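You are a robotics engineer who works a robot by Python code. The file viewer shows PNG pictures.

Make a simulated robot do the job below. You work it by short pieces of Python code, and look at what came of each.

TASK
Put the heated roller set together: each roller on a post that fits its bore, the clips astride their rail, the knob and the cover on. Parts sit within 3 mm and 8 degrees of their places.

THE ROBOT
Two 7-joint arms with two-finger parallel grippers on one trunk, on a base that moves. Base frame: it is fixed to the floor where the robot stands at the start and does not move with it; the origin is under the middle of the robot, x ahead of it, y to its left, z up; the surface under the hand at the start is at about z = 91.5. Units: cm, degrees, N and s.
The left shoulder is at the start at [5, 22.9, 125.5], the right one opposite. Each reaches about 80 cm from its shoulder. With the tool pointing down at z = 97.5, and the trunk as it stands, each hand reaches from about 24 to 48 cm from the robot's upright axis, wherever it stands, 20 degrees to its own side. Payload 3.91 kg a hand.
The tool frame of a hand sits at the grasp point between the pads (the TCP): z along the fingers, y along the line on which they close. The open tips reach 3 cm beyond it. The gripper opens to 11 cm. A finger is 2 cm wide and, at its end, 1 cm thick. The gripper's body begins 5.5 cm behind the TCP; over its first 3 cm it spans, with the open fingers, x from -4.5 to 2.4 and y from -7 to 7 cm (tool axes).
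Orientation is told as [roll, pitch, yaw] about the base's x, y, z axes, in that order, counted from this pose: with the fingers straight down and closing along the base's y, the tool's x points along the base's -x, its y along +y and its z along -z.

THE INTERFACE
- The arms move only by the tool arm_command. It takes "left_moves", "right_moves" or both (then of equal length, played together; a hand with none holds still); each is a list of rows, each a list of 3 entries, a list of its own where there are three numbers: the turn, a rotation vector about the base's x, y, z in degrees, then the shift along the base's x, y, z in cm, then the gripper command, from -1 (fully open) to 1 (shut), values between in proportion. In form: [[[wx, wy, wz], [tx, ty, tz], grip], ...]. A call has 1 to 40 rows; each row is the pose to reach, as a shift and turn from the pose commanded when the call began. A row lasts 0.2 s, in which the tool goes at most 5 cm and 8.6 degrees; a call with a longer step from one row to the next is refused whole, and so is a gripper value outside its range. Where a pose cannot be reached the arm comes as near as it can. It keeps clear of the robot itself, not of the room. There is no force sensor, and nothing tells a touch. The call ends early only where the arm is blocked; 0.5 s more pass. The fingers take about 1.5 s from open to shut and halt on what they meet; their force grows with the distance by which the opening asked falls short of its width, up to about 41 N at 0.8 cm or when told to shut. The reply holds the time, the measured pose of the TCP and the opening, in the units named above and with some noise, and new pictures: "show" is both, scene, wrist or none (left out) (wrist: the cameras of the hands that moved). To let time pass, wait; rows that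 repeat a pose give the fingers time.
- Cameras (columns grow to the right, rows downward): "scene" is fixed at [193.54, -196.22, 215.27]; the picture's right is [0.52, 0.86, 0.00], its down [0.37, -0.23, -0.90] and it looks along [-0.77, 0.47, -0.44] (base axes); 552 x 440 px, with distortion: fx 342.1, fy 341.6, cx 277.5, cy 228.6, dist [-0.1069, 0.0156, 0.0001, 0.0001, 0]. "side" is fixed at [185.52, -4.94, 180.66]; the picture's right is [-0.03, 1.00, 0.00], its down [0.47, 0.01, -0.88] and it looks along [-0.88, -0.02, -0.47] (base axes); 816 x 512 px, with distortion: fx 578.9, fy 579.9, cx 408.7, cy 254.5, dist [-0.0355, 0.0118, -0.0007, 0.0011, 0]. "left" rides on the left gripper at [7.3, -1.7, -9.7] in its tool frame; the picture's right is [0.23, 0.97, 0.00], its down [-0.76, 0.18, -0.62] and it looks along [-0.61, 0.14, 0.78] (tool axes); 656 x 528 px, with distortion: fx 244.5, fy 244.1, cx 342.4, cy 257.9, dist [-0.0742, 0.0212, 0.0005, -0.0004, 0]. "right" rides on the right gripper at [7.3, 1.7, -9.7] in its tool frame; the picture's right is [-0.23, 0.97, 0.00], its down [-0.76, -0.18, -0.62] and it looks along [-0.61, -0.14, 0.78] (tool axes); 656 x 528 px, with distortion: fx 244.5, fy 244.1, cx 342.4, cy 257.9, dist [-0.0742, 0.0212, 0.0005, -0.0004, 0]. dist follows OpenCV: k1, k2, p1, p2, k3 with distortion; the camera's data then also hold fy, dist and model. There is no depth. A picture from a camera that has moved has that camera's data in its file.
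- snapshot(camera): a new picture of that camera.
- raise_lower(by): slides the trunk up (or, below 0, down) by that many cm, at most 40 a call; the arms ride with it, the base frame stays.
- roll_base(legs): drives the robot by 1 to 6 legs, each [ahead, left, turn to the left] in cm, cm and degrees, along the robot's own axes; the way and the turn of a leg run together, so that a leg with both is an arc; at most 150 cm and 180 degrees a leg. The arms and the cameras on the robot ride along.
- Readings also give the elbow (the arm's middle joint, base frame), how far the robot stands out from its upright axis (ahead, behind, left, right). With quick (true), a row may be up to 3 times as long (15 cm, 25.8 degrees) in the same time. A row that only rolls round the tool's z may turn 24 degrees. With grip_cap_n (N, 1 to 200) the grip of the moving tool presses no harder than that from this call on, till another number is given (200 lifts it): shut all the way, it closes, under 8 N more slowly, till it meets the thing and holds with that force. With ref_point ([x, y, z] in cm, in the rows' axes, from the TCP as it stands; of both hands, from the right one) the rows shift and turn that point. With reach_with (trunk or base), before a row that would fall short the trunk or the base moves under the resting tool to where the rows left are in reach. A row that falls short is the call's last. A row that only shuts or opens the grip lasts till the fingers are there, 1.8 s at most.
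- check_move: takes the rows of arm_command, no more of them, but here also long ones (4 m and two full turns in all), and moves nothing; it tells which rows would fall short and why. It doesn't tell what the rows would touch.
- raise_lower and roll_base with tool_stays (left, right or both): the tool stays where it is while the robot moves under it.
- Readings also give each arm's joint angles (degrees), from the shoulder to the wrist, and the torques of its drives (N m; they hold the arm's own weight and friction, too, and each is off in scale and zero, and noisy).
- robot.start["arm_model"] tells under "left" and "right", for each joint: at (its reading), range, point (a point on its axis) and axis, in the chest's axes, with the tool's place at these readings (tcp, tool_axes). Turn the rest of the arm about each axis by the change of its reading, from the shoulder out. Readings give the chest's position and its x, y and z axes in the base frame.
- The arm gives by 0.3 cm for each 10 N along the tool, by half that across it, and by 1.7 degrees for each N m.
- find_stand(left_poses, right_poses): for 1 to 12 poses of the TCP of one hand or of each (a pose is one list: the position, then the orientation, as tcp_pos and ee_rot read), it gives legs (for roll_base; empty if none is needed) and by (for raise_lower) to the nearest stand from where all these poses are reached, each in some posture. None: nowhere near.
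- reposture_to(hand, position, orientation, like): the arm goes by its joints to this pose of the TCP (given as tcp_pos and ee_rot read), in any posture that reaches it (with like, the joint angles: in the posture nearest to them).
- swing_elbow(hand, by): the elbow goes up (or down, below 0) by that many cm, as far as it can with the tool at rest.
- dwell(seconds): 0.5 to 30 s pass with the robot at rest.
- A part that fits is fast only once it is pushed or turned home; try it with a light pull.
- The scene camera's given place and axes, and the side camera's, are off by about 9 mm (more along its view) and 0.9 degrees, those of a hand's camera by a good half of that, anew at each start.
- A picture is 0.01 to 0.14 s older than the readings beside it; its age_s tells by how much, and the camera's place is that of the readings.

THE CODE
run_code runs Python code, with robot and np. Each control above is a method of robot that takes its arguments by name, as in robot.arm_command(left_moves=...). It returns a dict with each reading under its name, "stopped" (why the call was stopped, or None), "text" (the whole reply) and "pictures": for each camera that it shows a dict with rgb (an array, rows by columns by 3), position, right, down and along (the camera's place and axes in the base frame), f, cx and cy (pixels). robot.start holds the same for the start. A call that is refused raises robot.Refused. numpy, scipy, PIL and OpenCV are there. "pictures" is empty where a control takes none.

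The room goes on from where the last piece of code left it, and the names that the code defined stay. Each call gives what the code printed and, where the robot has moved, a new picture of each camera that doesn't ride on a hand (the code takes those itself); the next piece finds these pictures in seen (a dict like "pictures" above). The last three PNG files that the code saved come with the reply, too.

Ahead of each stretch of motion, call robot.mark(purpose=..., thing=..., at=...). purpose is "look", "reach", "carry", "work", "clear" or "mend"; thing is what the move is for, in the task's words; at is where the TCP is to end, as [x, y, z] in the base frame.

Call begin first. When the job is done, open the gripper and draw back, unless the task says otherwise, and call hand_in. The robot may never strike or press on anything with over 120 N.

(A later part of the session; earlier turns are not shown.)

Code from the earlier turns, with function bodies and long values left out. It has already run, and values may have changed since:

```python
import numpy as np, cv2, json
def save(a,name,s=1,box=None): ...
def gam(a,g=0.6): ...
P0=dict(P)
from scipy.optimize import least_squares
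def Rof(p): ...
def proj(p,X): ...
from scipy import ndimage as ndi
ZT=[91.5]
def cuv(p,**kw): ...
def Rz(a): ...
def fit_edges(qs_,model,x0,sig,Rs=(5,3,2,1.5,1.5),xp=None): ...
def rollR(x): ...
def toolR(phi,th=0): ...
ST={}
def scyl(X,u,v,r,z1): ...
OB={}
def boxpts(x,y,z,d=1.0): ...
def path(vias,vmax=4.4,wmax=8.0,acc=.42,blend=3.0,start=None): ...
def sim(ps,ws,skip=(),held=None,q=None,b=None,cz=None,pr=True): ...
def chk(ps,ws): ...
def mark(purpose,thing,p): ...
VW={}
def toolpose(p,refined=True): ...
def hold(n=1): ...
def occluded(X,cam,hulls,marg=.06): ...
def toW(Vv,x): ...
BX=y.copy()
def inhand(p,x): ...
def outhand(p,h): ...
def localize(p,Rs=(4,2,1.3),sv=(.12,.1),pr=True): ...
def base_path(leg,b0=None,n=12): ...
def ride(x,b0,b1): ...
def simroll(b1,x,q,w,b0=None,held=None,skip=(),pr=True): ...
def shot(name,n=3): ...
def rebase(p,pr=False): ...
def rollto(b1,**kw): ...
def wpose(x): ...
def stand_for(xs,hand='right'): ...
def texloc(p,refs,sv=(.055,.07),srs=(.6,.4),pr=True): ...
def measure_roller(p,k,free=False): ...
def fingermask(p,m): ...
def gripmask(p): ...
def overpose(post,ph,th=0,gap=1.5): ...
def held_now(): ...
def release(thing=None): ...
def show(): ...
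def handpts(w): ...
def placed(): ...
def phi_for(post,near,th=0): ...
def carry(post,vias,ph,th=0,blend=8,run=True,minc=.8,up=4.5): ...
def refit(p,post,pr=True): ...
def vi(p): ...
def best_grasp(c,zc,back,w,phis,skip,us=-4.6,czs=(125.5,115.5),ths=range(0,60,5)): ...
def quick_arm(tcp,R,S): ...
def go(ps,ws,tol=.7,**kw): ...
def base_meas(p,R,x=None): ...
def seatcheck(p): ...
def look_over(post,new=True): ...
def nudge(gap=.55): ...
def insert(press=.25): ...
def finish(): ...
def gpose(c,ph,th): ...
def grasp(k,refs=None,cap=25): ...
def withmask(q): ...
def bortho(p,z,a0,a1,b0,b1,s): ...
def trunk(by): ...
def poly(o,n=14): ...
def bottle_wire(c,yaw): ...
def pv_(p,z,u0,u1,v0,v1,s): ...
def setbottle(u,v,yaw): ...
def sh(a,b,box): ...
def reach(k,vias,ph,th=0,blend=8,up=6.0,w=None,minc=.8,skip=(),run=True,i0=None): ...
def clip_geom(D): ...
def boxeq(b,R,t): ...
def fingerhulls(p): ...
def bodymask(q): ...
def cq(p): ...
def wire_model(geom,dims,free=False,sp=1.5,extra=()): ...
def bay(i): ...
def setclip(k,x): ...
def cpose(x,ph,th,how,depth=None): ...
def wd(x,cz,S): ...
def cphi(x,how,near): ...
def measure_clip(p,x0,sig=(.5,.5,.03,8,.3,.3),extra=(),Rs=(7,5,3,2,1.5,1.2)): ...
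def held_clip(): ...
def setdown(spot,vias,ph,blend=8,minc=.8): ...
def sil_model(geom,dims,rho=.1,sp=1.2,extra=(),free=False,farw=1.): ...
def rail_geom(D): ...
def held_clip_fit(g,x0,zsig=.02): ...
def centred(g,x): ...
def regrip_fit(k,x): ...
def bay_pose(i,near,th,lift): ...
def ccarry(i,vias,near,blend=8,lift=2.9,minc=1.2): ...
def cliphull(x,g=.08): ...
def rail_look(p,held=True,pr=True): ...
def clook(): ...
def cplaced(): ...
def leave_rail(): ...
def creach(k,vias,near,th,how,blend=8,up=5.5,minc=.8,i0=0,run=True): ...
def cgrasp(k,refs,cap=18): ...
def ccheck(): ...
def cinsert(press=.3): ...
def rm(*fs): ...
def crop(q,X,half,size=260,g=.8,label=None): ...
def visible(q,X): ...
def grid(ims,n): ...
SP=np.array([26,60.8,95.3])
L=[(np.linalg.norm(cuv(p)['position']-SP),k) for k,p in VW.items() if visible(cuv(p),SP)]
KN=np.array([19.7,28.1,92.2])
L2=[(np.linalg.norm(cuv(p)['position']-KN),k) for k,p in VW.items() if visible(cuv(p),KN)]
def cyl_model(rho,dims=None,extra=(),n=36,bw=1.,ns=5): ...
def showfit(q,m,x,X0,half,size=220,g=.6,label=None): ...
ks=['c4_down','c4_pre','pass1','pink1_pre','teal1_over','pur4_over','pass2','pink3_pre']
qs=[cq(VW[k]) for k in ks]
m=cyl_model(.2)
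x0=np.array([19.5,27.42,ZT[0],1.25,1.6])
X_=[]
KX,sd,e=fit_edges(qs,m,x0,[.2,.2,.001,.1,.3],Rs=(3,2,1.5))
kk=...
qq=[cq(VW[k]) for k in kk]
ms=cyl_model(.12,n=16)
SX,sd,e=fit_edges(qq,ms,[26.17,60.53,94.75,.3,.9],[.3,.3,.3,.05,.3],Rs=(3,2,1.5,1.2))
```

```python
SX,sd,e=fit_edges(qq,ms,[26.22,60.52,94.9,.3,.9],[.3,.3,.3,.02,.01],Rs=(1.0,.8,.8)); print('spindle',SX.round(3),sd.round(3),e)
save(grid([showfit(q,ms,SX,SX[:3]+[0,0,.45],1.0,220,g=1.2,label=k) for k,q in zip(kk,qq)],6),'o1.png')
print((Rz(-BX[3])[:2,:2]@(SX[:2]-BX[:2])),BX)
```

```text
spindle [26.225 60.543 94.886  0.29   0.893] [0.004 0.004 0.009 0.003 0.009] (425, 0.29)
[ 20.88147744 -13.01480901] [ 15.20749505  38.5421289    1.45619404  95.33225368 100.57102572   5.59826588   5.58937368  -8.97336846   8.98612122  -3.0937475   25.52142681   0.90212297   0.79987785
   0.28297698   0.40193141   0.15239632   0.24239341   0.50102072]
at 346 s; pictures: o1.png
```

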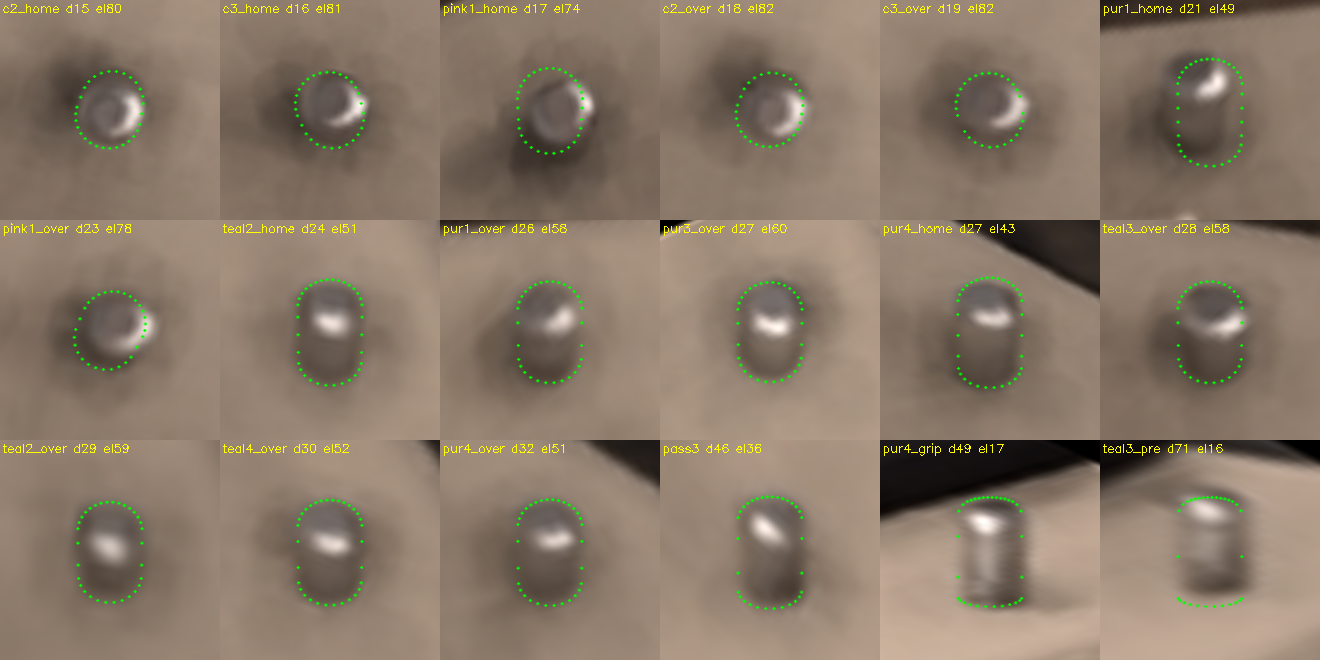

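```python
cplaced()
KX=np.array([19.49,27.43,ZT[0],1.28,1.55]); SX=np.array([26.23,60.525,94.89,.3,.9])
OB['knob']=lambda X:scyl(X,KX[0],KX[1],1.28,ZT[0]+1.55)
c=hold()[0]
for ph in (5,15,25):
    g=np.r_[KX[:2],ZT[0]+3.35,ph,0]
    ps=path([[c[0],c[1],106.5,c[3],0],[c[0]+.5,c[1]-9,108.5,c[3],0],[20,31,107.5,ph,0],g+[0,0,4.5,0,0]],blend=[2.5,5,5]); ws=np.interp(np.arange(len(ps)),[4,9],[ST['wo'],4.6])
    q,e,b=sim(ps,ws); q,e,b=sim(path([g],start=ps[-1]),4.2,q=q,skip=('knob',)); 
    t=np.r_[SX[:2],SX[2]+3.35,min(ph,12),0]
    p2=path([g+[0,0,7,0,0],[27.5,36,106,ph,0],[27.5,54,106,t[3],0],t+[0,0,4.5,0,0],t],start=g,blend=[4,6,5,1]); sim(p2,2.56,q=q,skip=('knob',))
```

```text
sim n 12 err 0.01 q [ 46.  94. -63. 127. -98.  75.  96.] elbow [ 23.  -1. 126.] [(0.3, 'c2', 0), (1.1, 'c3', 0), (1.2, 'rail', 0), (1.2, 'wall', 0), (1.8, 'pink1', 0)]
sim n 3 err 0.0 q [  42.   91.  -68.  124. -104.   69.   98.] elbow [ 24.  -0. 125.] [(0.3, 'table', 2), (2.8, 'base', 1), (4.1, 'pink4', 2), (4.1, 'pur2', 1), (5.4, 'cover', 2)]
sim n 13 err 0.01 q [  74.   24.  -62.   36. -116.   90.   69.] elbow [ 16.  32. 118.] [(-0.5, 'base', 12), (1.9, 'wall', 11), (2.0, 'table', 0), (2.4, 'rail', 11), (3.0, 'c2', 12)]
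sim n 12 err 0.01 q [ 47.  94. -64. 127. -98.  75.  86.] elbow [ 23.  -1. 126.] [(0.3, 'c2', 0), (1.1, 'c3', 0), (1.2, 'rail', 0), (1.2, 'wall', 0), (1.8, 'pink1', 0)]
sim n 3 err 0.0 q [  43.   91.  -68.  124. -104.   69.   88.] elbow [ 24.  -0. 125.] [(0.3, 'table', 2), (2.8, 'base', 2), (3.8, 'pink4', 1), (4.5, 'pur2', 2), (5.2, 'cover', 2)]
sim n 13 err 0.01 q [  74.   24.  -62.   36. -116.   90.   62.] elbow [ 16.  32. 118.] [(-0.5, 'base', 12), (1.8, 'wall', 12), (2.0, 'table', 0), (2.1, 'rail', 11), (2.7, 'c2', 12)]
sim n 12 err 0.01 q [ 47.  94. -64. 127. -98.  75.  76.] elbow [ 23.  -1. 126.] [(0.3, 'c2', 0), (1.1, 'c3', 0), (1.2, 'rail', 0), (1.2, 'wall', 0), (1.8, 'pink1', 0)]
sim n 3 err 0.0 q [  43.   91.  -68.  124. -104.   69.   78.] elbow [ 24.  -0. 125.] [(0.3, 'table', 2), (2.8, 'base', 2), (4.0, 'pink4', 1), (4.5, 'pur2', 1), (5.2, 'cover', 2)]
sim n 13 err 0.01 q [  74.   24.  -62.   36. -116.   90.   62.] elbow [ 16.  32. 118.] [(-0.5, 'base', 12), (1.8, 'wall', 12), (2.0, 'table', 0), (2.1, 'rail', 11), (2.7, 'c2', 12)]
at 346 s; pictures: none, as the robot has not moved
```

```python
release('clip')
c=hold()[0]; ph=6
g=np.r_[KX[:2],ZT[0]+3.35,ph,0]
ps=path([[c[0],c[1],106.5,c[3],0],[c[0]+.5,c[1]-9,108.5,c[3],0],[20,31,107.5,ph,0],g+[0,0,4.2,0,0]],blend=[2.5,5,5]); ws=np.interp(np.arange(len(ps)),[4,9],[ST['wo'],4.6])
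sim(ps,ws); t=chk(ps,ws); print(t)
if 'every row' in t:
    mark('reach','knob',g); go(ps,ws); p=shot('knob_pre'); texloc(p,[VW['c4_pre'],VW['pass1'],VW['c4_down']]); rebase(p,True)
    q=cq(p); mk=cyl_model(.2); y,sd,e=fit_edges(q,mk,KX,[.3,.3,.001,.01,.02],Rs=(5,3,2,1.5)); print(y.round(3),sd.round(3),e)
    save(p['rgb'],'o0.png',1.2); save(showfit(q,mk,y,y[:3]+[0,0,.8],2.0,400),'o1.png')
```

```text
t 346.3  tcp [ 21.44  61.41 100.05] (1.2 -0.1 0.1) err [ 0.01 -0.01  0.01] w 3.26 base [-28.3  15.7  66.2] cz 125.5 q [  74.   26.  -66.   50. -112.   93.   85.] elb [ 17.  32. 118.] tq [17.   2.   4.8  2.7  0.   0.1 -0. ]
sim n 12 err 0.01 q [ 46.  94. -64. 127. -99.  74.  95.] elbow [ 23.  -1. 126.] [(0.4, 'c2', 0), (1.1, 'c3', 0), (1.2, 'wall', 0), (1.3, 'rail', 0), (1.8, 'pink1', 0)]
every row is in reach
t 349.7  tcp [19.57 27.34 99.04] (5.5 -0.1 0.4) err [ 0.08 -0.09  0.04] w 4.76 base [-28.3  15.7  66.2] cz 125.5 q [ 46.  94. -64. 128. -99.  75.  97.] elb [ 23.  -1. 126.] tq [5.  7.5 6.1 0.8 0.  0.1 0. ]
tex [ 0.   -0.06 -0.03] sd [0.02 0.02 0.01] 150 0.52
rebase [ 0.04 -0.05  0.04]
[19.489 27.423 91.453  1.281  1.546] [0.009 0.007 0.001 0.005 0.018] (68, 0.1)
at 350 s; pictures: scene, side, o0.png, o1.png
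```

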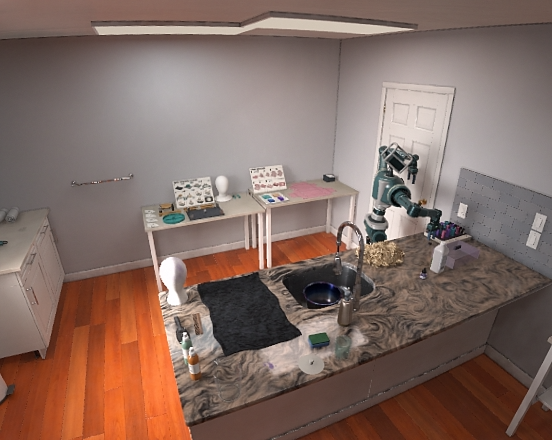

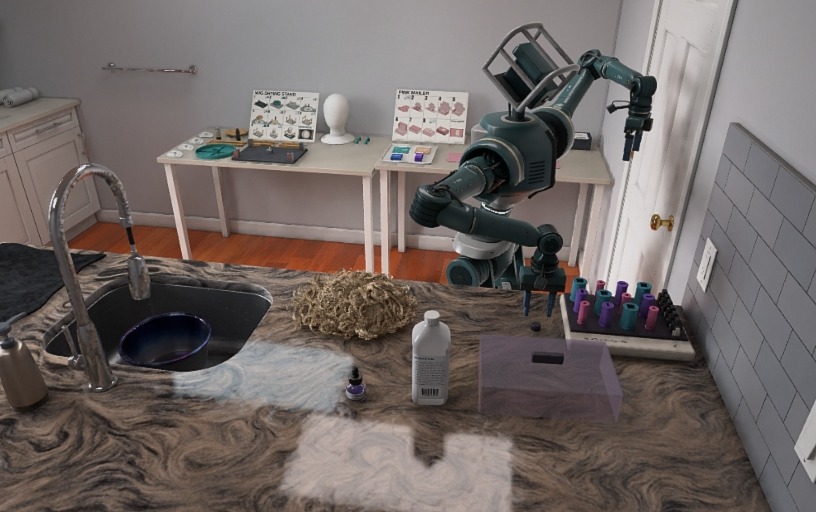

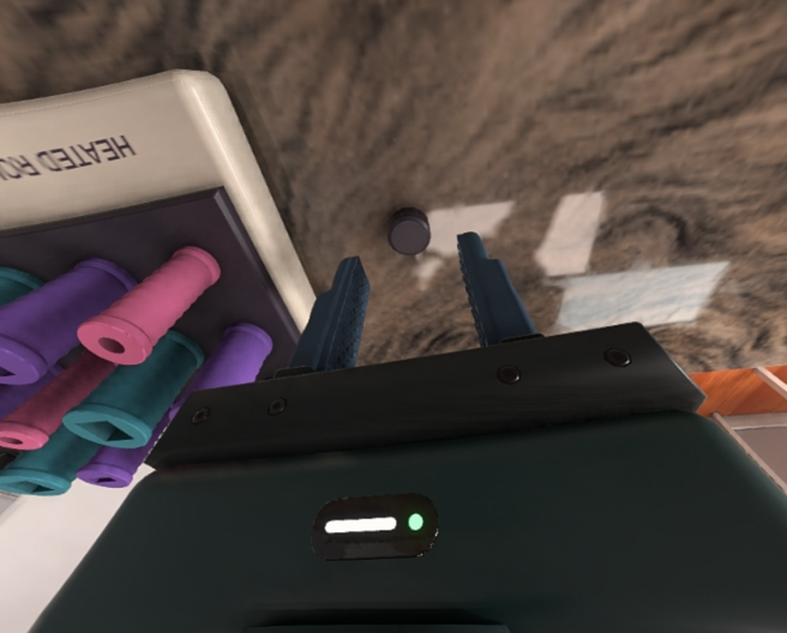

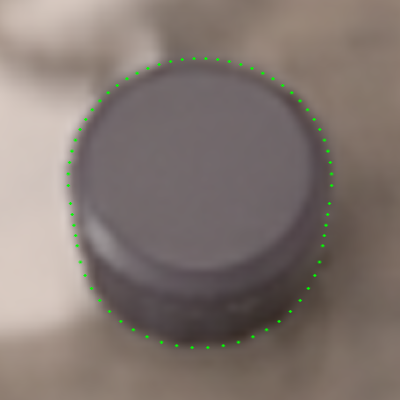

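```python
KX=y.copy(); g=np.r_[KX[:2],ZT[0]+3.33,ST['ph'],0]
ps=path([g],vmax=2.0); ws=np.linspace(ST['cw'],3.9,len(ps))
if go(np.vstack([ps,ps[-1]]),np.r_[ws,0],grip_cap_n=28):
    gp=shot('knob_grip'); texloc(gp,[p,VW['c4_pre'],VW['c4_down']]); rebase(gp,True); ST['k']='knob'
    q=cq(gp); t,R=toolpose(gp); y0=KX.copy(); y0[:2]-=((y0[:3]-t)@R[:,1]-.02)*R[:2,1]
    y,sd,e=fit_edges(q,mk,y0,[.3,.1,.001,.005,.01],Rs=(4,3,2,1.5)); print(y.round(3),sd.round(3),e); ST['H']=inhand(gp,np.r_[y[:3],0,0,0]); print(ST['H'][0].round(3))
    save(gp['rgb'],'o0.png',1.2); save(showfit(q,mk,y,y[:3]+[0,0,.8],2.4,400),'o1.png')
```

```text
t 352.0  tcp [19.35 27.62 94.84] (5.5 -0.1 0.3) err [-0.14  0.2   0.06] w 2.51 base [-28.3  15.7  66.2] cz 125.5 q [  42.   91.  -67.  126. -105.   70.   98.] elb [ 24.   0. 124.] tq [ 5.1  8.1  5.6  1.6  0.  -0.  -0. ]
tex [ 0.03 -0.08  0.01] sd [0.01 0.01 0.01] 84 0.73
rebase [-0.11  0.07  0.04]
[19.489 27.466 91.453  1.28   1.544] [0.007 0.011 0.001 0.004 0.009] (36, 0.1)
[0.11  0.013 3.369]
at 352 s; pictures: scene, side, o0.png, o1.png
```

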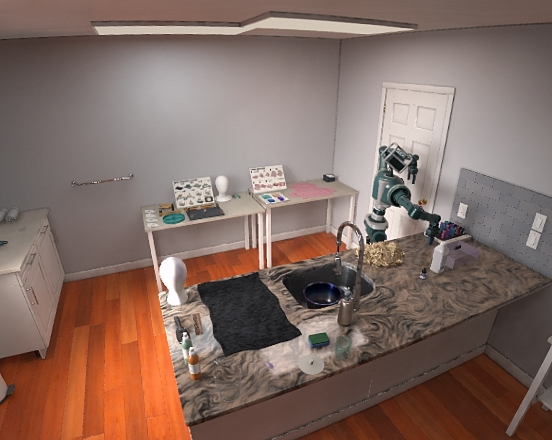

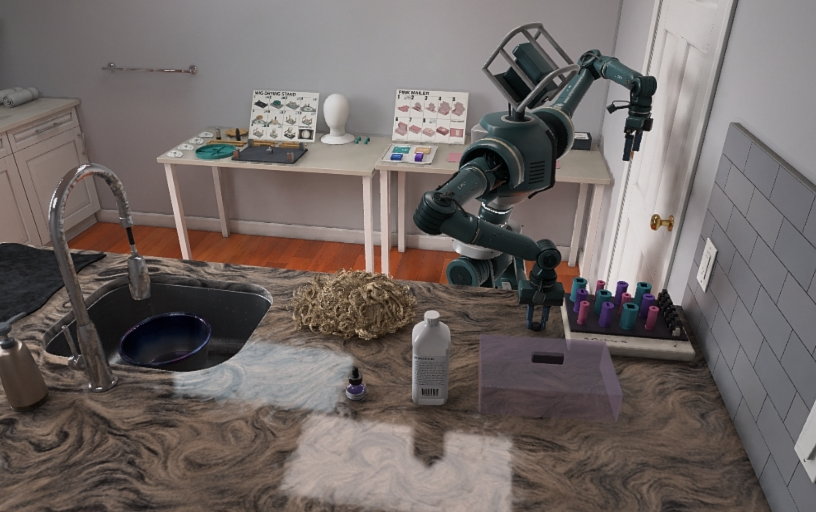

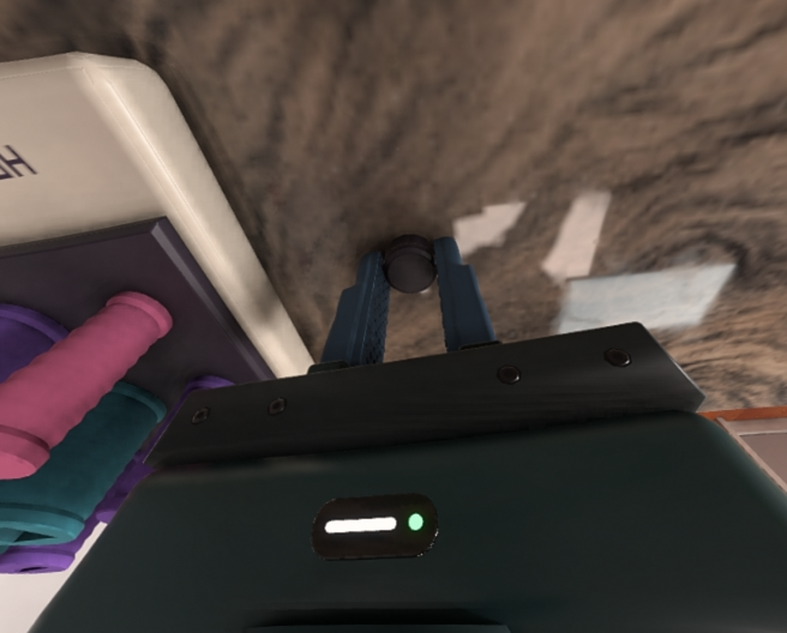

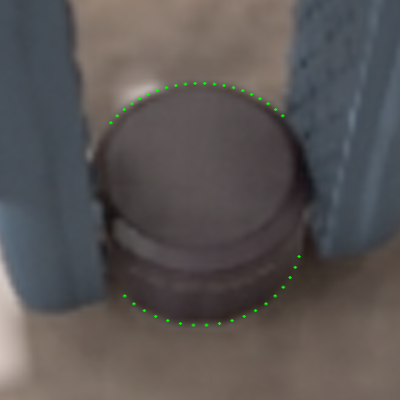

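```python
del OB['knob']
def held_knob(): 
    h=ST['H']; return boxpts((-1.28,1.28),(-1.28,1.28),(0,1.55),.7)@h[1].T+h[0]
c=hold()[0]; ph=3
seat=np.r_[SX[:3]-toolR(ph,0)@ST['H'][0],ph,0]; tg=seat+[0,0,.9+3.5,0,0]
ps=path([[c[0]+.3,c[1],101.5,c[3],0],[26.5,34,106,5,0],[26.3,56,106,ph,0],tg+[0,-.1,1.8,0,0],tg+[0,0,.3,0,0]],blend=[3,6,4,1.2]); ps=np.vstack([ps,tg])
q,e,b=sim(ps,ST['w'],held=held_knob()); t=chk(ps,0); print(t); print(ps.round(1))
if 'every row' in t and min(v[0] for k,v in b.items() if k!='table')>1.5:
    mark('carry','knob',seat); go(ps,0); p=shot('knob_over',4); localize(p); 
    q=cq(p); x0=outhand(p,ST['H']); print(x0.round(3))
    y,sd,e=fit_edges(q,mk,np.r_[x0[:3],1.28,1.545],[.3,.1,.001,.005,.005],Rs=(3,2,1.5)); print('knob',y.round(3),e)
    s,sd,e=fit_edges(q,ms,SX,[.2,.2,.001,.003,.003],Rs=(1.5,1,.8)); print('spindle',s.round(3),sd.round(3),e)
    save(p['rgb'],'o0.png',1.2); save(np.hstack([showfit(q,mk,y,y[:3]+[0,0,.2],2.6,450),showfit(q,ms,s,s[:3]+[0,0,.45],1.0,450,g=1.1)]),'o1.png')
```

```text
sim n 13 err 0.01 q [  77.   26.  -61.   39. -116.   95.   73.] elbow [ 17.  32. 120.] [(1.7, 'table', 0), (2.0, 'wall', 11), (2.6, 'rail', 12), (2.9, 'c2', 12), (3.0, 'teal2', 7)]
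every row is in reach
[[ 19.5  27.5  96.6   6.    0. ]
 [ 19.8  27.7 100.1   6.    0. ]
 [ 22.   29.7 103.    5.7   0. ]
 [ 24.6  32.6 104.7   5.2   0. ]
 [ 26.1  36.4 105.8   4.8   0. ]
 [ 26.4  40.6 106.    4.4   0. ]
 [ 26.4  44.8 106.    4.    0. ]
 [ 26.4  49.1 106.    3.6   0. ]
 [ 26.3  53.3 106.    3.2   0. ]
 [ 26.2  57.5 105.4   3.    0. ]
 [ 26.1  60.1 104.3   3.    0. ]
 [ 26.1  60.5 103.    3.    0. ]
 [ 26.1  60.5 102.7   3.    0. ]]
t 354.9  tcp [ 26.17  60.63 102.54] (2.6 -0.1 0.3) err [ 0.05  0.1  -0.12] w 2.51 base [-28.3  15.7  66.2] cz 125.6 q [  77.   27.  -63.   42. -113.   95.   75.] elb [ 18.  32. 120.] tq [16.6  2.   4.6  2.9  0.  -0.1  0. ]
loc [ 0.077 -0.119  0.091 -0.026 -0.03   0.002] sd [0.04  0.056 0.05 ] 170 0.2
[26.332 60.48  99.333 -2.78   0.15   0.097]
knob [26.333 60.466 99.333  1.279  1.545] (41, 0.17)
spindle [26.273 60.602 94.89   0.299  0.9  ] [0.012 0.012 0.001 0.003 0.003] (31, 0.21)
at 355 s; pictures: scene, side, o0.png, o1.png
```

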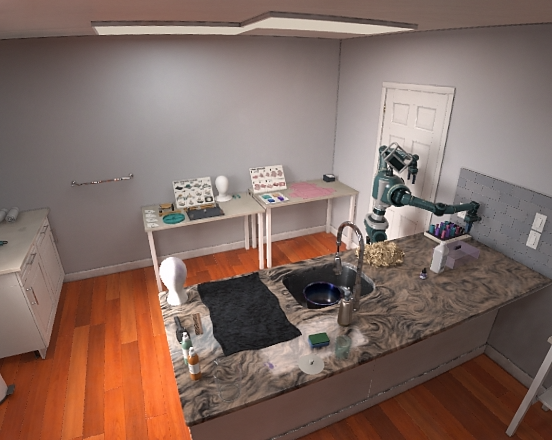

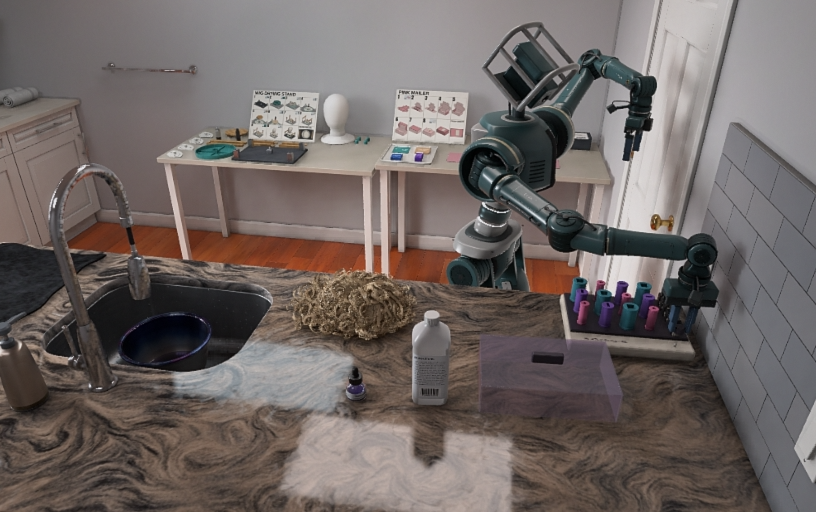

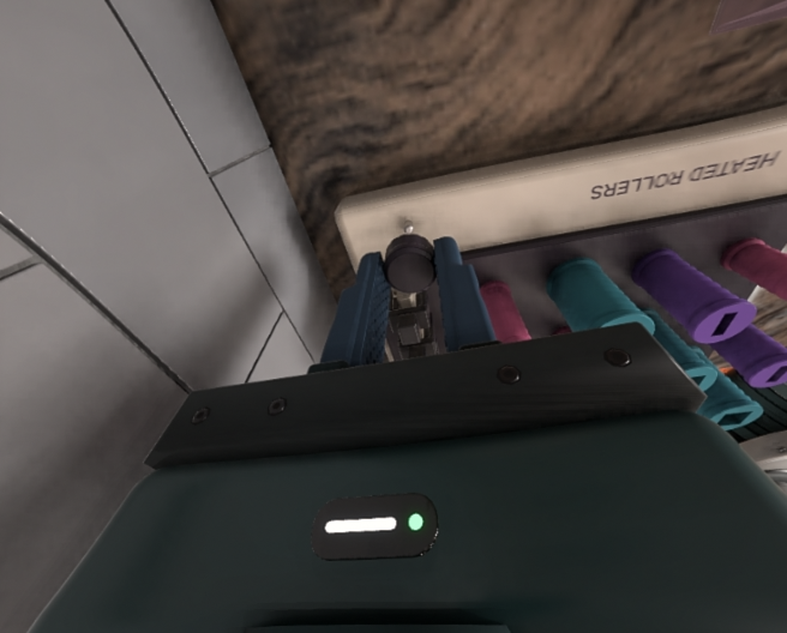

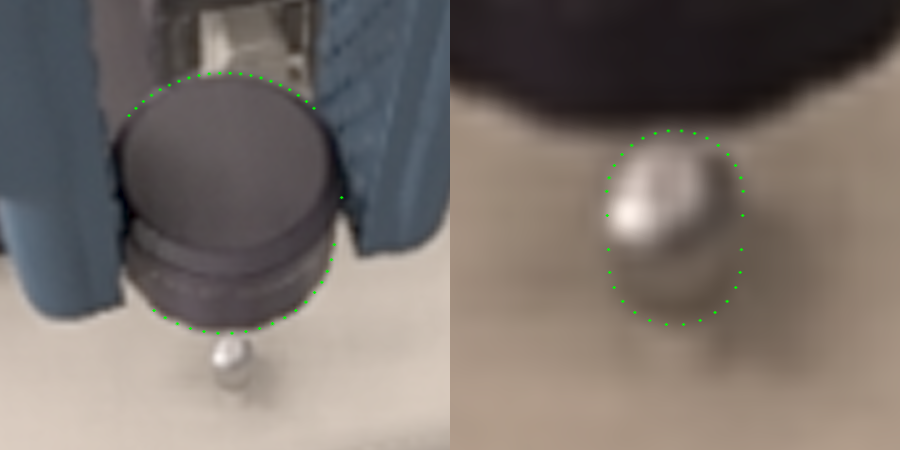

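```python
rebase(p); SA=np.array([26.265,60.57]); d=SA-y[:2]; c0=hold()[0]; tot=y[2]-(SX[2]+.9+.25); print(d,tot)
go(np.array([c0+np.r_[d*f,-z,0,0] for z,f in zip([.6,1.6,2.6,tot-.15,tot],[.6,1,1,1,1])]),0)
pb=shot('knob_low',4); localize(pb); print('by base',outhand(pb,ST['H']).round(3))
pb['dv']=np.zeros(6); texloc(pb,[p]); xb=outhand(pb,ST['H']); print('by tex',xb.round(3),'need',(SA-xb[:2]).round(3))
save(pb['rgb'],'o0.png',1.2)
```

```text
[-0.06788368  0.1039161 ] 3.2928831768570035
t 356.2  tcp [26.04 60.72 99.4 ] (2.6 -0.1 0.3) err [-0.13  0.11 -0.01] w 2.51 base [-28.3  15.7  66.2] cz 125.6 q [  74.   26.  -64.   40. -114.   91.   74.] elb [ 17.  32. 119.] tq [16.4  1.8  4.1  3.2  0.  -0.1  0. ]
loc [ 0.176 -0.085  0.074 -0.044 -0.015  0.003] sd [0.049 0.072 0.052] 67 0.17
by base [26.353 60.593 96.088 -2.709  0.228  0.11 ]
texloc: no matches
by tex [26.163 60.664 96.017 -2.712  0.27   0.131] need [ 0.102 -0.094]
at 356 s; pictures: scene, side, o0.png
```

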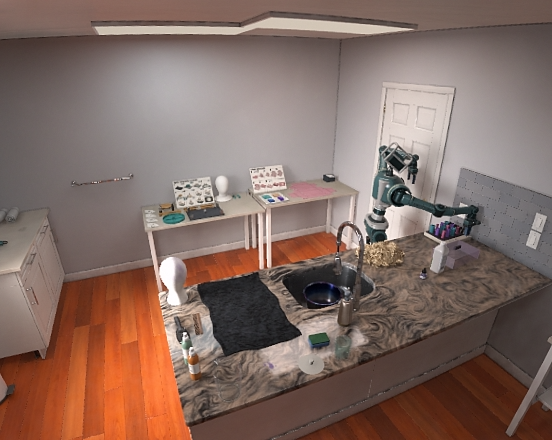

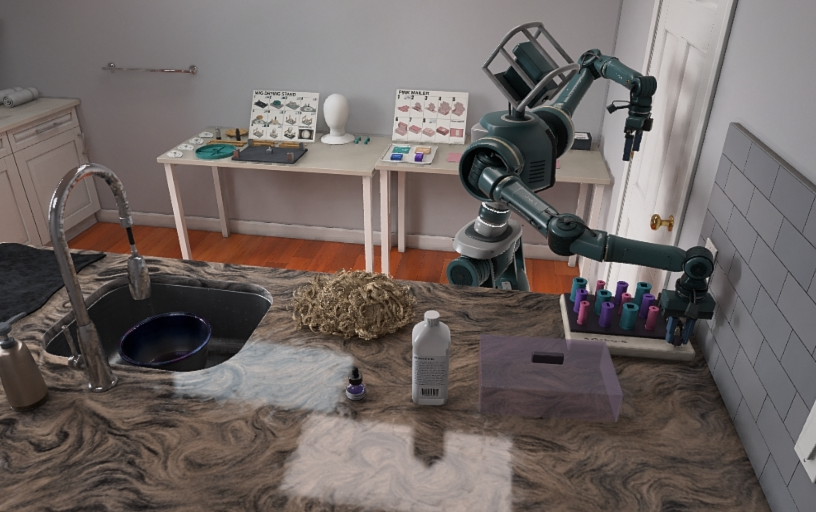

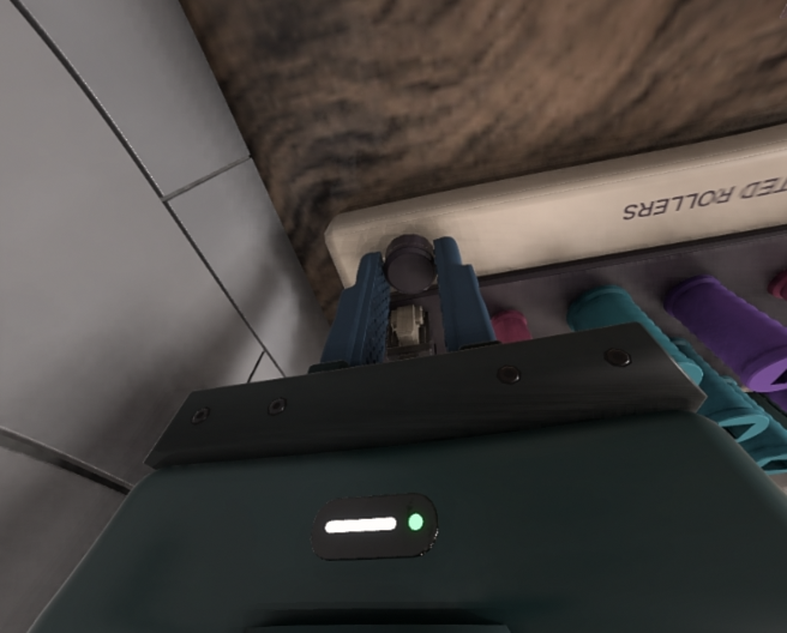

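```python
def gray(p): return p['f32']@np.array([.299,.587,.114],np.float32)
def plane_align(pa,pb,patches,s=14,sv=(.2,.15),it=3,pr=True,thr=.8):
    """patches: (centre, e1, e2, half) on known planes; match by NCC, then solve pb's pose"""
    qa=cuv(pa); ga,gb=gray(pa).astype(np.float32),gray(pb).astype(np.float32); pb.setdefault('dv',np.zeros(6))
    def warp(q,g,c,e1,e2,h):
        t=np.arange(-int(h*s),int(h*s)+1)/s; A,B=np.meshgrid(t,t); uv=proj(q,c+A.reshape(-1,1)*e1+B.reshape(-1,1)*e2).astype(np.float32)
        if uv.min()<2 or uv[:,0].max()>653 or uv[:,1].max()>525: return None
        uv=uv.reshape(A.shape+(2,)); im=cv2.remap(g,uv[...,0],uv[...,1],cv2.INTER_CUBIC); return ndi.gaussian_filter(im,1.0)-ndi.gaussian_filter(im,7)
    for _ in range(it):
        qb=cuv(pb); X=[];U=[];Ls=[]
        for c,e1,e2,h in patches:
            c,e1,e2=map(lambda v:np.array(v,float),(c,e1,e2)); a=warp(qa,ga,c,e1,e2,h+.45); b=warp(qb,gb,c,e1,e2,h+.45)
            if a is None or b is None: continue
            k=(a.shape[0]-(2*int(h*s)+1))//2; r=cv2.matchTemplate(b,a[k:-k,k:-k],cv2.TM_CCOEFF_NORMED); j,i=np.unravel_index(r.argmax(),r.shape)
            if r.max()<thr or min(i,j)<1 or max(i,j)>r.shape[0]-2: continue
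            gx=(r[j,i+1]-r[j,i-1])/2; gy=(r[j+1,i]-r[j-1,i])/2; H=-np.array([[r[j,i+1]+r[j,i-1]-2*r[j,i],(r[j+1,i+1]+r[j-1,i-1]-r[j+1,i-1]-r[j-1,i+1])/4],[0,r[j+1,i]+r[j-1,i]-2*r[j,i]]]); H[1,0]=H[0,1]
            if np.linalg.eigvalsh(H).min()<=0: continue
            o=(np.array([i-k,j-k])+np.linalg.solve(H,[gx,gy]).clip(-1,1))/s; X.append(c); U.append(proj(qb,np.array([c+o[0]*e1+o[1]*e2]))[0])
            J=(proj(qb,np.array([c+.01*e1,c+.01*e2]))-proj(qb,np.array([c]))).T/.01; Ls.append(np.linalg.cholesky(H*s*s/(1.02-r.max())*3).T@np.linalg.inv(J))
        X,U,Ls=map(np.array,(X,U,Ls))
        f=lambda dv:np.r_[np.einsum('nij,nj->ni',Ls,proj(cuv(pb,dv=dv),X)-U).ravel(),dv[:3]/sv[0],dv[3:]/sv[1]]
        r_=least_squares(f,pb['dv'],x_scale=.1,loss='soft_l1'); pb['dv']=r_.x
    if pr: print('align',r_.x.round(3),np.sqrt(np.diag(np.linalg.inv(r_.jac.T@r_.jac)))[:3].round(3),len(X),np.median(np.linalg.norm(proj(cuv(pb),X)-U,axis=1)).round(2))
eu,ev,ez=np.eye(3)
PT=[([u,v,ZT[0]],eu,ev,1.1) for u in np.arange(30,42,1.3) for v in np.arange(46,67,1.3)]+[([26.2,v,SX[2]],eu,ev,.9) for v in np.arange(38,51,.7)]
pb['dv']=np.zeros(6); plane_align(p,pb,PT); xb=outhand(pb,ST['H']); print('by tex',xb.round(3),'need',(SA-xb[:2]).round(3))
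# the same against the last clip pictures, in which the spindle was seen from straight above
for k in('c2_home','c2_over'):
    for tgt in(p,pb):
        t_=dict(tgt); t_['dv']=tgt['dv'].copy(); plane_align(VW[k],t_,PT); print(k,outhand(t_,ST['H'])[:3].round(3))
    print(' spindle there',fit_edges(cq(VW[k]),ms,SX,[.2,.2,.001,.003,.003],Rs=(1.2,1,.8))[0].round(3))
```

```text
align [ 0.167 -0.088  0.052 -0.1   -0.029 -0.05 ] [0.031 0.023 0.013] 73 0.1
by tex [26.35  60.584 96.062 -2.762  0.174  0.089] need [-0.085 -0.014]
align [ 0.064 -0.168  0.083 -0.025  0.002  0.006] [0.051 0.058 0.027] 12 0.09
c2_home [26.318 60.429 99.328]
align [ 0.146 -0.158  0.05  -0.043 -0.016 -0.07 ] [0.044 0.052 0.024] 12 0.07
c2_home [26.336 60.527 96.064]
 spindle there [26.254 60.517 94.89   0.299  0.9  ]
align [ 0.037 -0.203  0.036 -0.036 -0.    -0.041] [0.05  0.046 0.023] 18 0.05
c2_over [26.298 60.394 99.281]
align [ 0.125 -0.176  0.015 -0.092 -0.015 -0.101] [0.043 0.042 0.021] 18 0.05
c2_over [26.318 60.499 96.027]
 spindle there [26.24  60.485 94.89   0.3    0.9  ]
at 356 s; pictures: none, as the robot has not moved
```

```python
c0=hold()[0]; d=np.array([-.10,-.012]); tot=xb[2]-SX[2]+.3
go(np.array([c0+np.r_[d*f,-z,0,0] for z,f in zip([.08,.25,.5,.85,1.2,tot],[1,1,1,1,1,1])]),0)
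ph_=shot('knob_home',4); plane_align(p,ph_,PT); xh=outhand(ph_,ST['H']); print('knob',xh.round(3),'off',(xh[:2]-SA).round(3),'height',round(xh[2]-SX[2],3))
q=cq(ph_); y2,sd,e=fit_edges(q,mk,np.r_[xh[:3],1.28,1.545],[.01,.05,.5,.005,.005],Rs=(5,3,2,1.5)); print('seen',y2.round(3),e)
save(ph_['rgb'],'o0.png',1.2); save(showfit(q,mk,y2,y2[:3]+[0,0,.2],2.6,450),'o1.png')
```

```text
t 357.8  tcp [26.16 60.71 98.11] (2.6 0.0 0.4) err [0.1  0.11 0.17] w 2.51 base [-28.3  15.7  66.2] cz 125.6 q [  73.   25.  -64.   38. -114.   90.   73.] elb [ 17.  33. 118.] tq [13.1  1.9  3.4  2.7  0.1 -0.1  0.1]
align [ 0.017 -0.041  0.12   0.004 -0.047  0.063] [0.031 0.023 0.013] 68 0.11
knob [26.271 60.587 94.905 -2.749  0.086  0.023] off [0.006 0.017] height 0.015
seen [26.272 60.581 94.903  1.281  1.545] (38, 0.1)
at 358 s; pictures: scene, side, o0.png, o1.png
```

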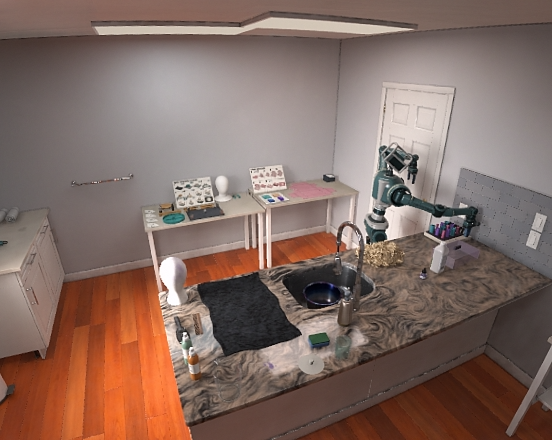

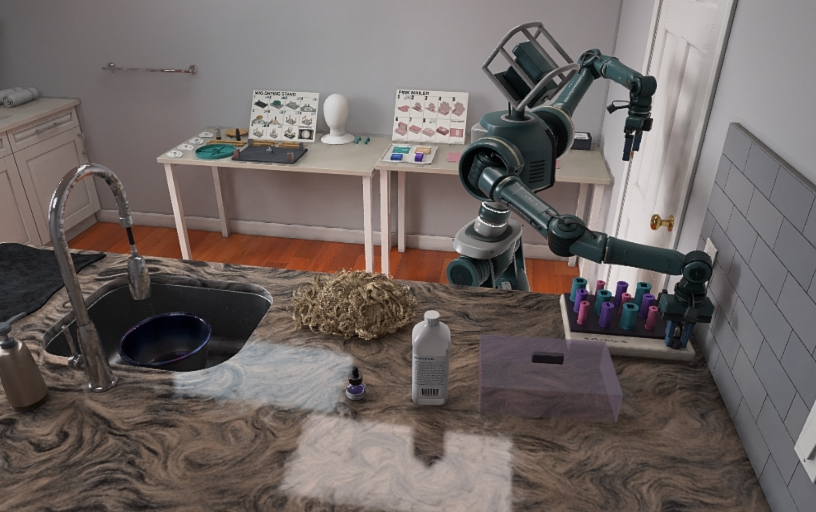

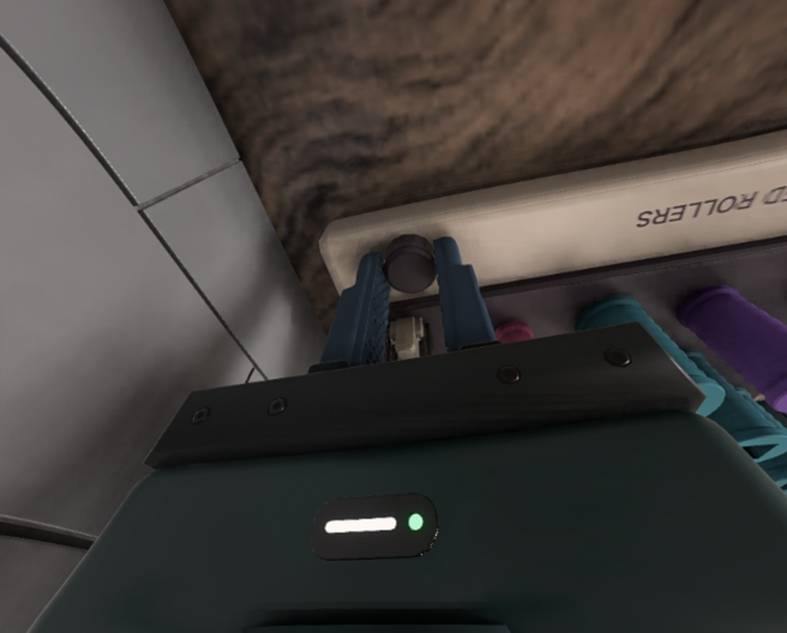

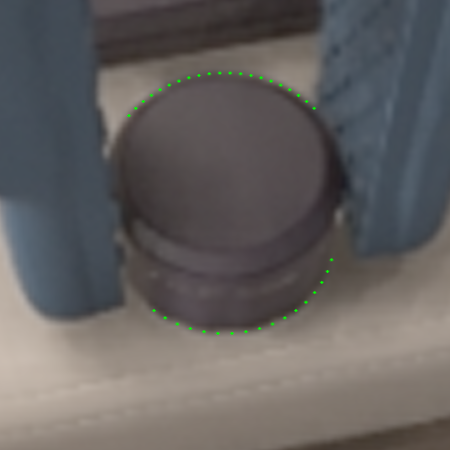

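```python
KP=y2.copy(); OB['knob']=lambda X:scyl(X,KP[0],KP[1],1.28,KP[2]+1.55)
CV0=np.array([42.7,28.6,ZT[0],-3.6])
def cvpts(x,L=30,Wd=19,H=7.5): 
    return np.array([[a*Wd/2,b*L/2,z] for a in(-1,1) for b in(-1,1) for z in(0,H)]+[[0,0,H+2]])@Rz(x[3]).T+x[:3]
C=cvpts(CV0); L=[]
for k,p_ in VW.items():
    q=cuv(p_); v=[visible(q,X) for X in C]
    if sum(v)>=3: L.append((k,sum(v),int(v[-1]),round(float(np.linalg.norm(q['position']-C[-1]))),'dv' in p_))
print(L)
ims=[]
for k,*_ in L[:20]:
    im=cv2.resize(VW[k]['rgb'][:400],None,fx=.6,fy=.6,interpolation=cv2.INTER_AREA); cv2.putText(im,k,(4,235),0,.5,(255,255,0),1); ims.append(im)
save(grid(ims,4),'o0.png')
```

```text
[('base1', np.int64(3), 0, 43, True), ('pink4_over', np.int64(3), 1, 31, True), ('teal4_pre', np.int64(3), 0, 25, True), ('pink1_over', np.int64(3), 0, 43, True), ('bottle_pre', np.int64(4), 0, 31, True), ('bottle_grip', np.int64(4), 0, 26, True), ('bottle_lift', np.int64(4), 0, 28, False), ('teal3_pre', np.int64(3), 0, 36, True), ('c6_pre', np.int64(4), 0, 26, True), ('c1_grip', np.int64(3), 0, 43, True), ('bottle_down2', np.int64(4), 0, 26, True), ('pass3', np.int64(4), 0, 22, True)]
at 358 s; pictures: o0.png
```

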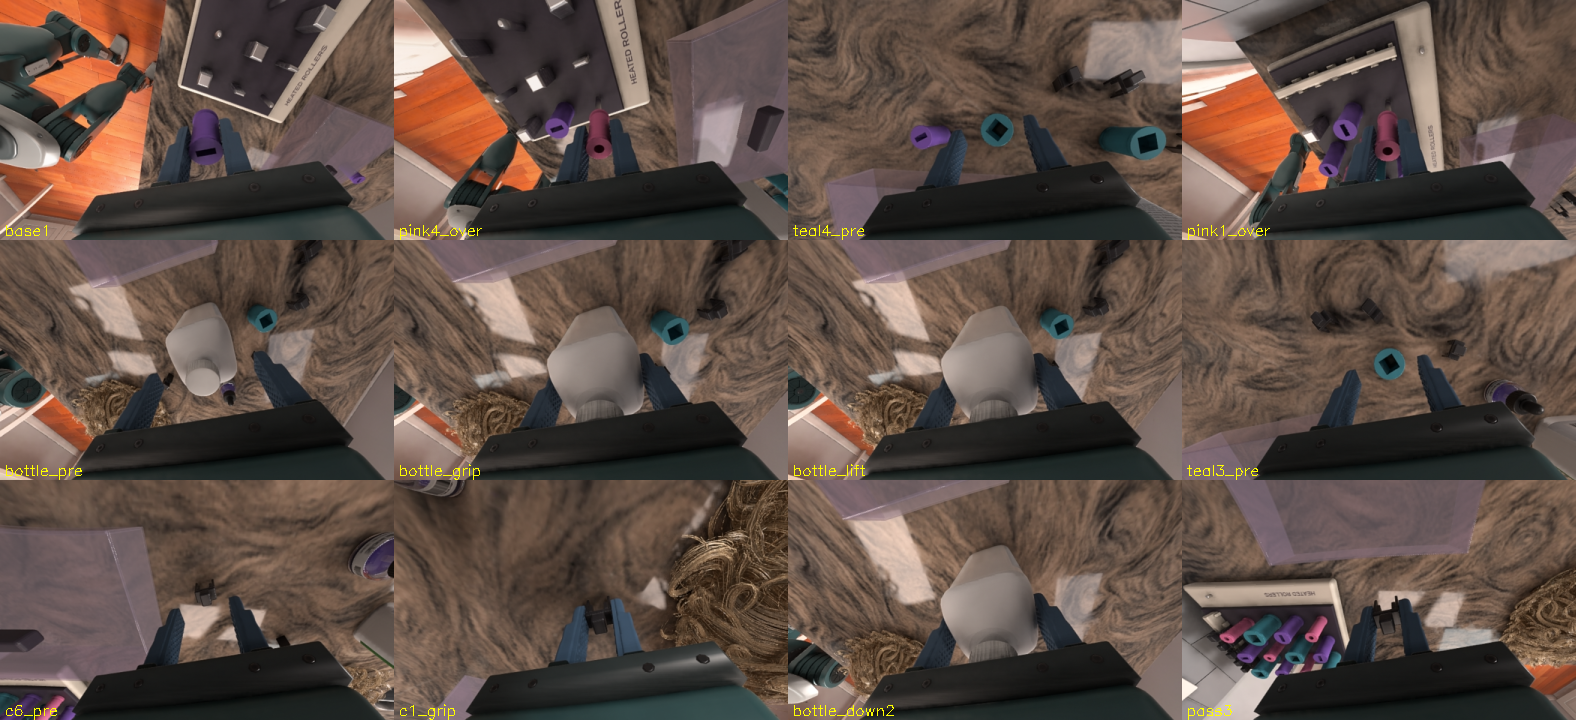

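```python
def boxedges(x0,x1,y0,y1,z0,z1):
    E=[]
    for z in(z0,z1): E+=[((x0,y0,z),(x1,y0,z)),((x1,y0,z),(x1,y1,z)),((x1,y1,z),(x0,y1,z)),((x0,y1,z),(x0,y0,z))]
    E+=[((x,y,z0),(x,y,z1)) for x in(x0,x1) for y in(y0,y1)]
    return np.array(E,float)
def drawE(q,E,s=1.5,g=.8,box=None,col=(0,255,0),step=.6):
    im=cv2.resize(gam(q.get('f32',q['rgb']),g),None,fx=s,fy=s,interpolation=cv2.INTER_CUBIC)
    for a,b in E:
        X=np.linspace(a,b,max(3,int(np.linalg.norm(b-a)/step))); Yc=(X-q['position'])@Rof(q).T; X=X[(Yc[:,2]>0)&(np.hypot(Yc[:,0],Yc[:,1])<2.1*Yc[:,2])]
        if len(X):
            for u in (proj(q,X)+.5)*s-.5: cv2.circle(im,(int(u[0]*16),int(u[1]*16)),14,col,-1,cv2.LINE_AA,4)
    if box is not None: im=im[int(box[1]*s):int(box[3]*s),int(box[0]*s):int(box[2]*s)]
    return im
def cvE(x,D):
    Wd,L,H,hw,hl,hh=D; E=np.vstack([boxedges(-Wd/2,Wd/2,-L/2,L/2,0,H),boxedges(-hw/2,hw/2,-hl/2,hl/2,H,H+hh)]); return E@rollR(x).T+x[:3]
CV=np.array([42.7,28.6,ZT[0],-3.6,0,0]); CVD=np.array([19,30,7.5,1.3,7,2.3])
allk=[k for k in VW if sum(visible(cuv(VW[k]),X) for X in np.vstack([np.linspace(a,b,10) for a,b in cvE(CV,CVD)[:12]]))>22]; print(allk)
for i,pair in enumerate([('pink4_over','pass3'),('c6_pre','bottle_pre'),('base1','pink1_over')]):
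    save(np.hstack([drawE(cuv(VW[k]),cvE(CV,CVD),1.5,box=(0,0,656,400)) for k in pair]),'o%d.png'%i)
```

```text
['base1', 'pur2_over', 'pink4_over', 'pink2_over', 'pur3_pre', 'pur3_over', 'teal4_pre', 'teal4_grip', 'teal4_over', 'pur4_pre', 'pink1_over', 'teal2_over', 'bottle_pre', 'bottle_grip', 'bottle_lift', 'teal3_pre', 'teal3_grip', 'c4_pre', 'c4_grip', 'c6_pre', 'c6_grip', 'c6_down', 'c5_down', 'bottle_down2', 'pass1', 'pass2', 'pass3']
at 358 s; pictures: o0.png, o1.png, o2.png
```

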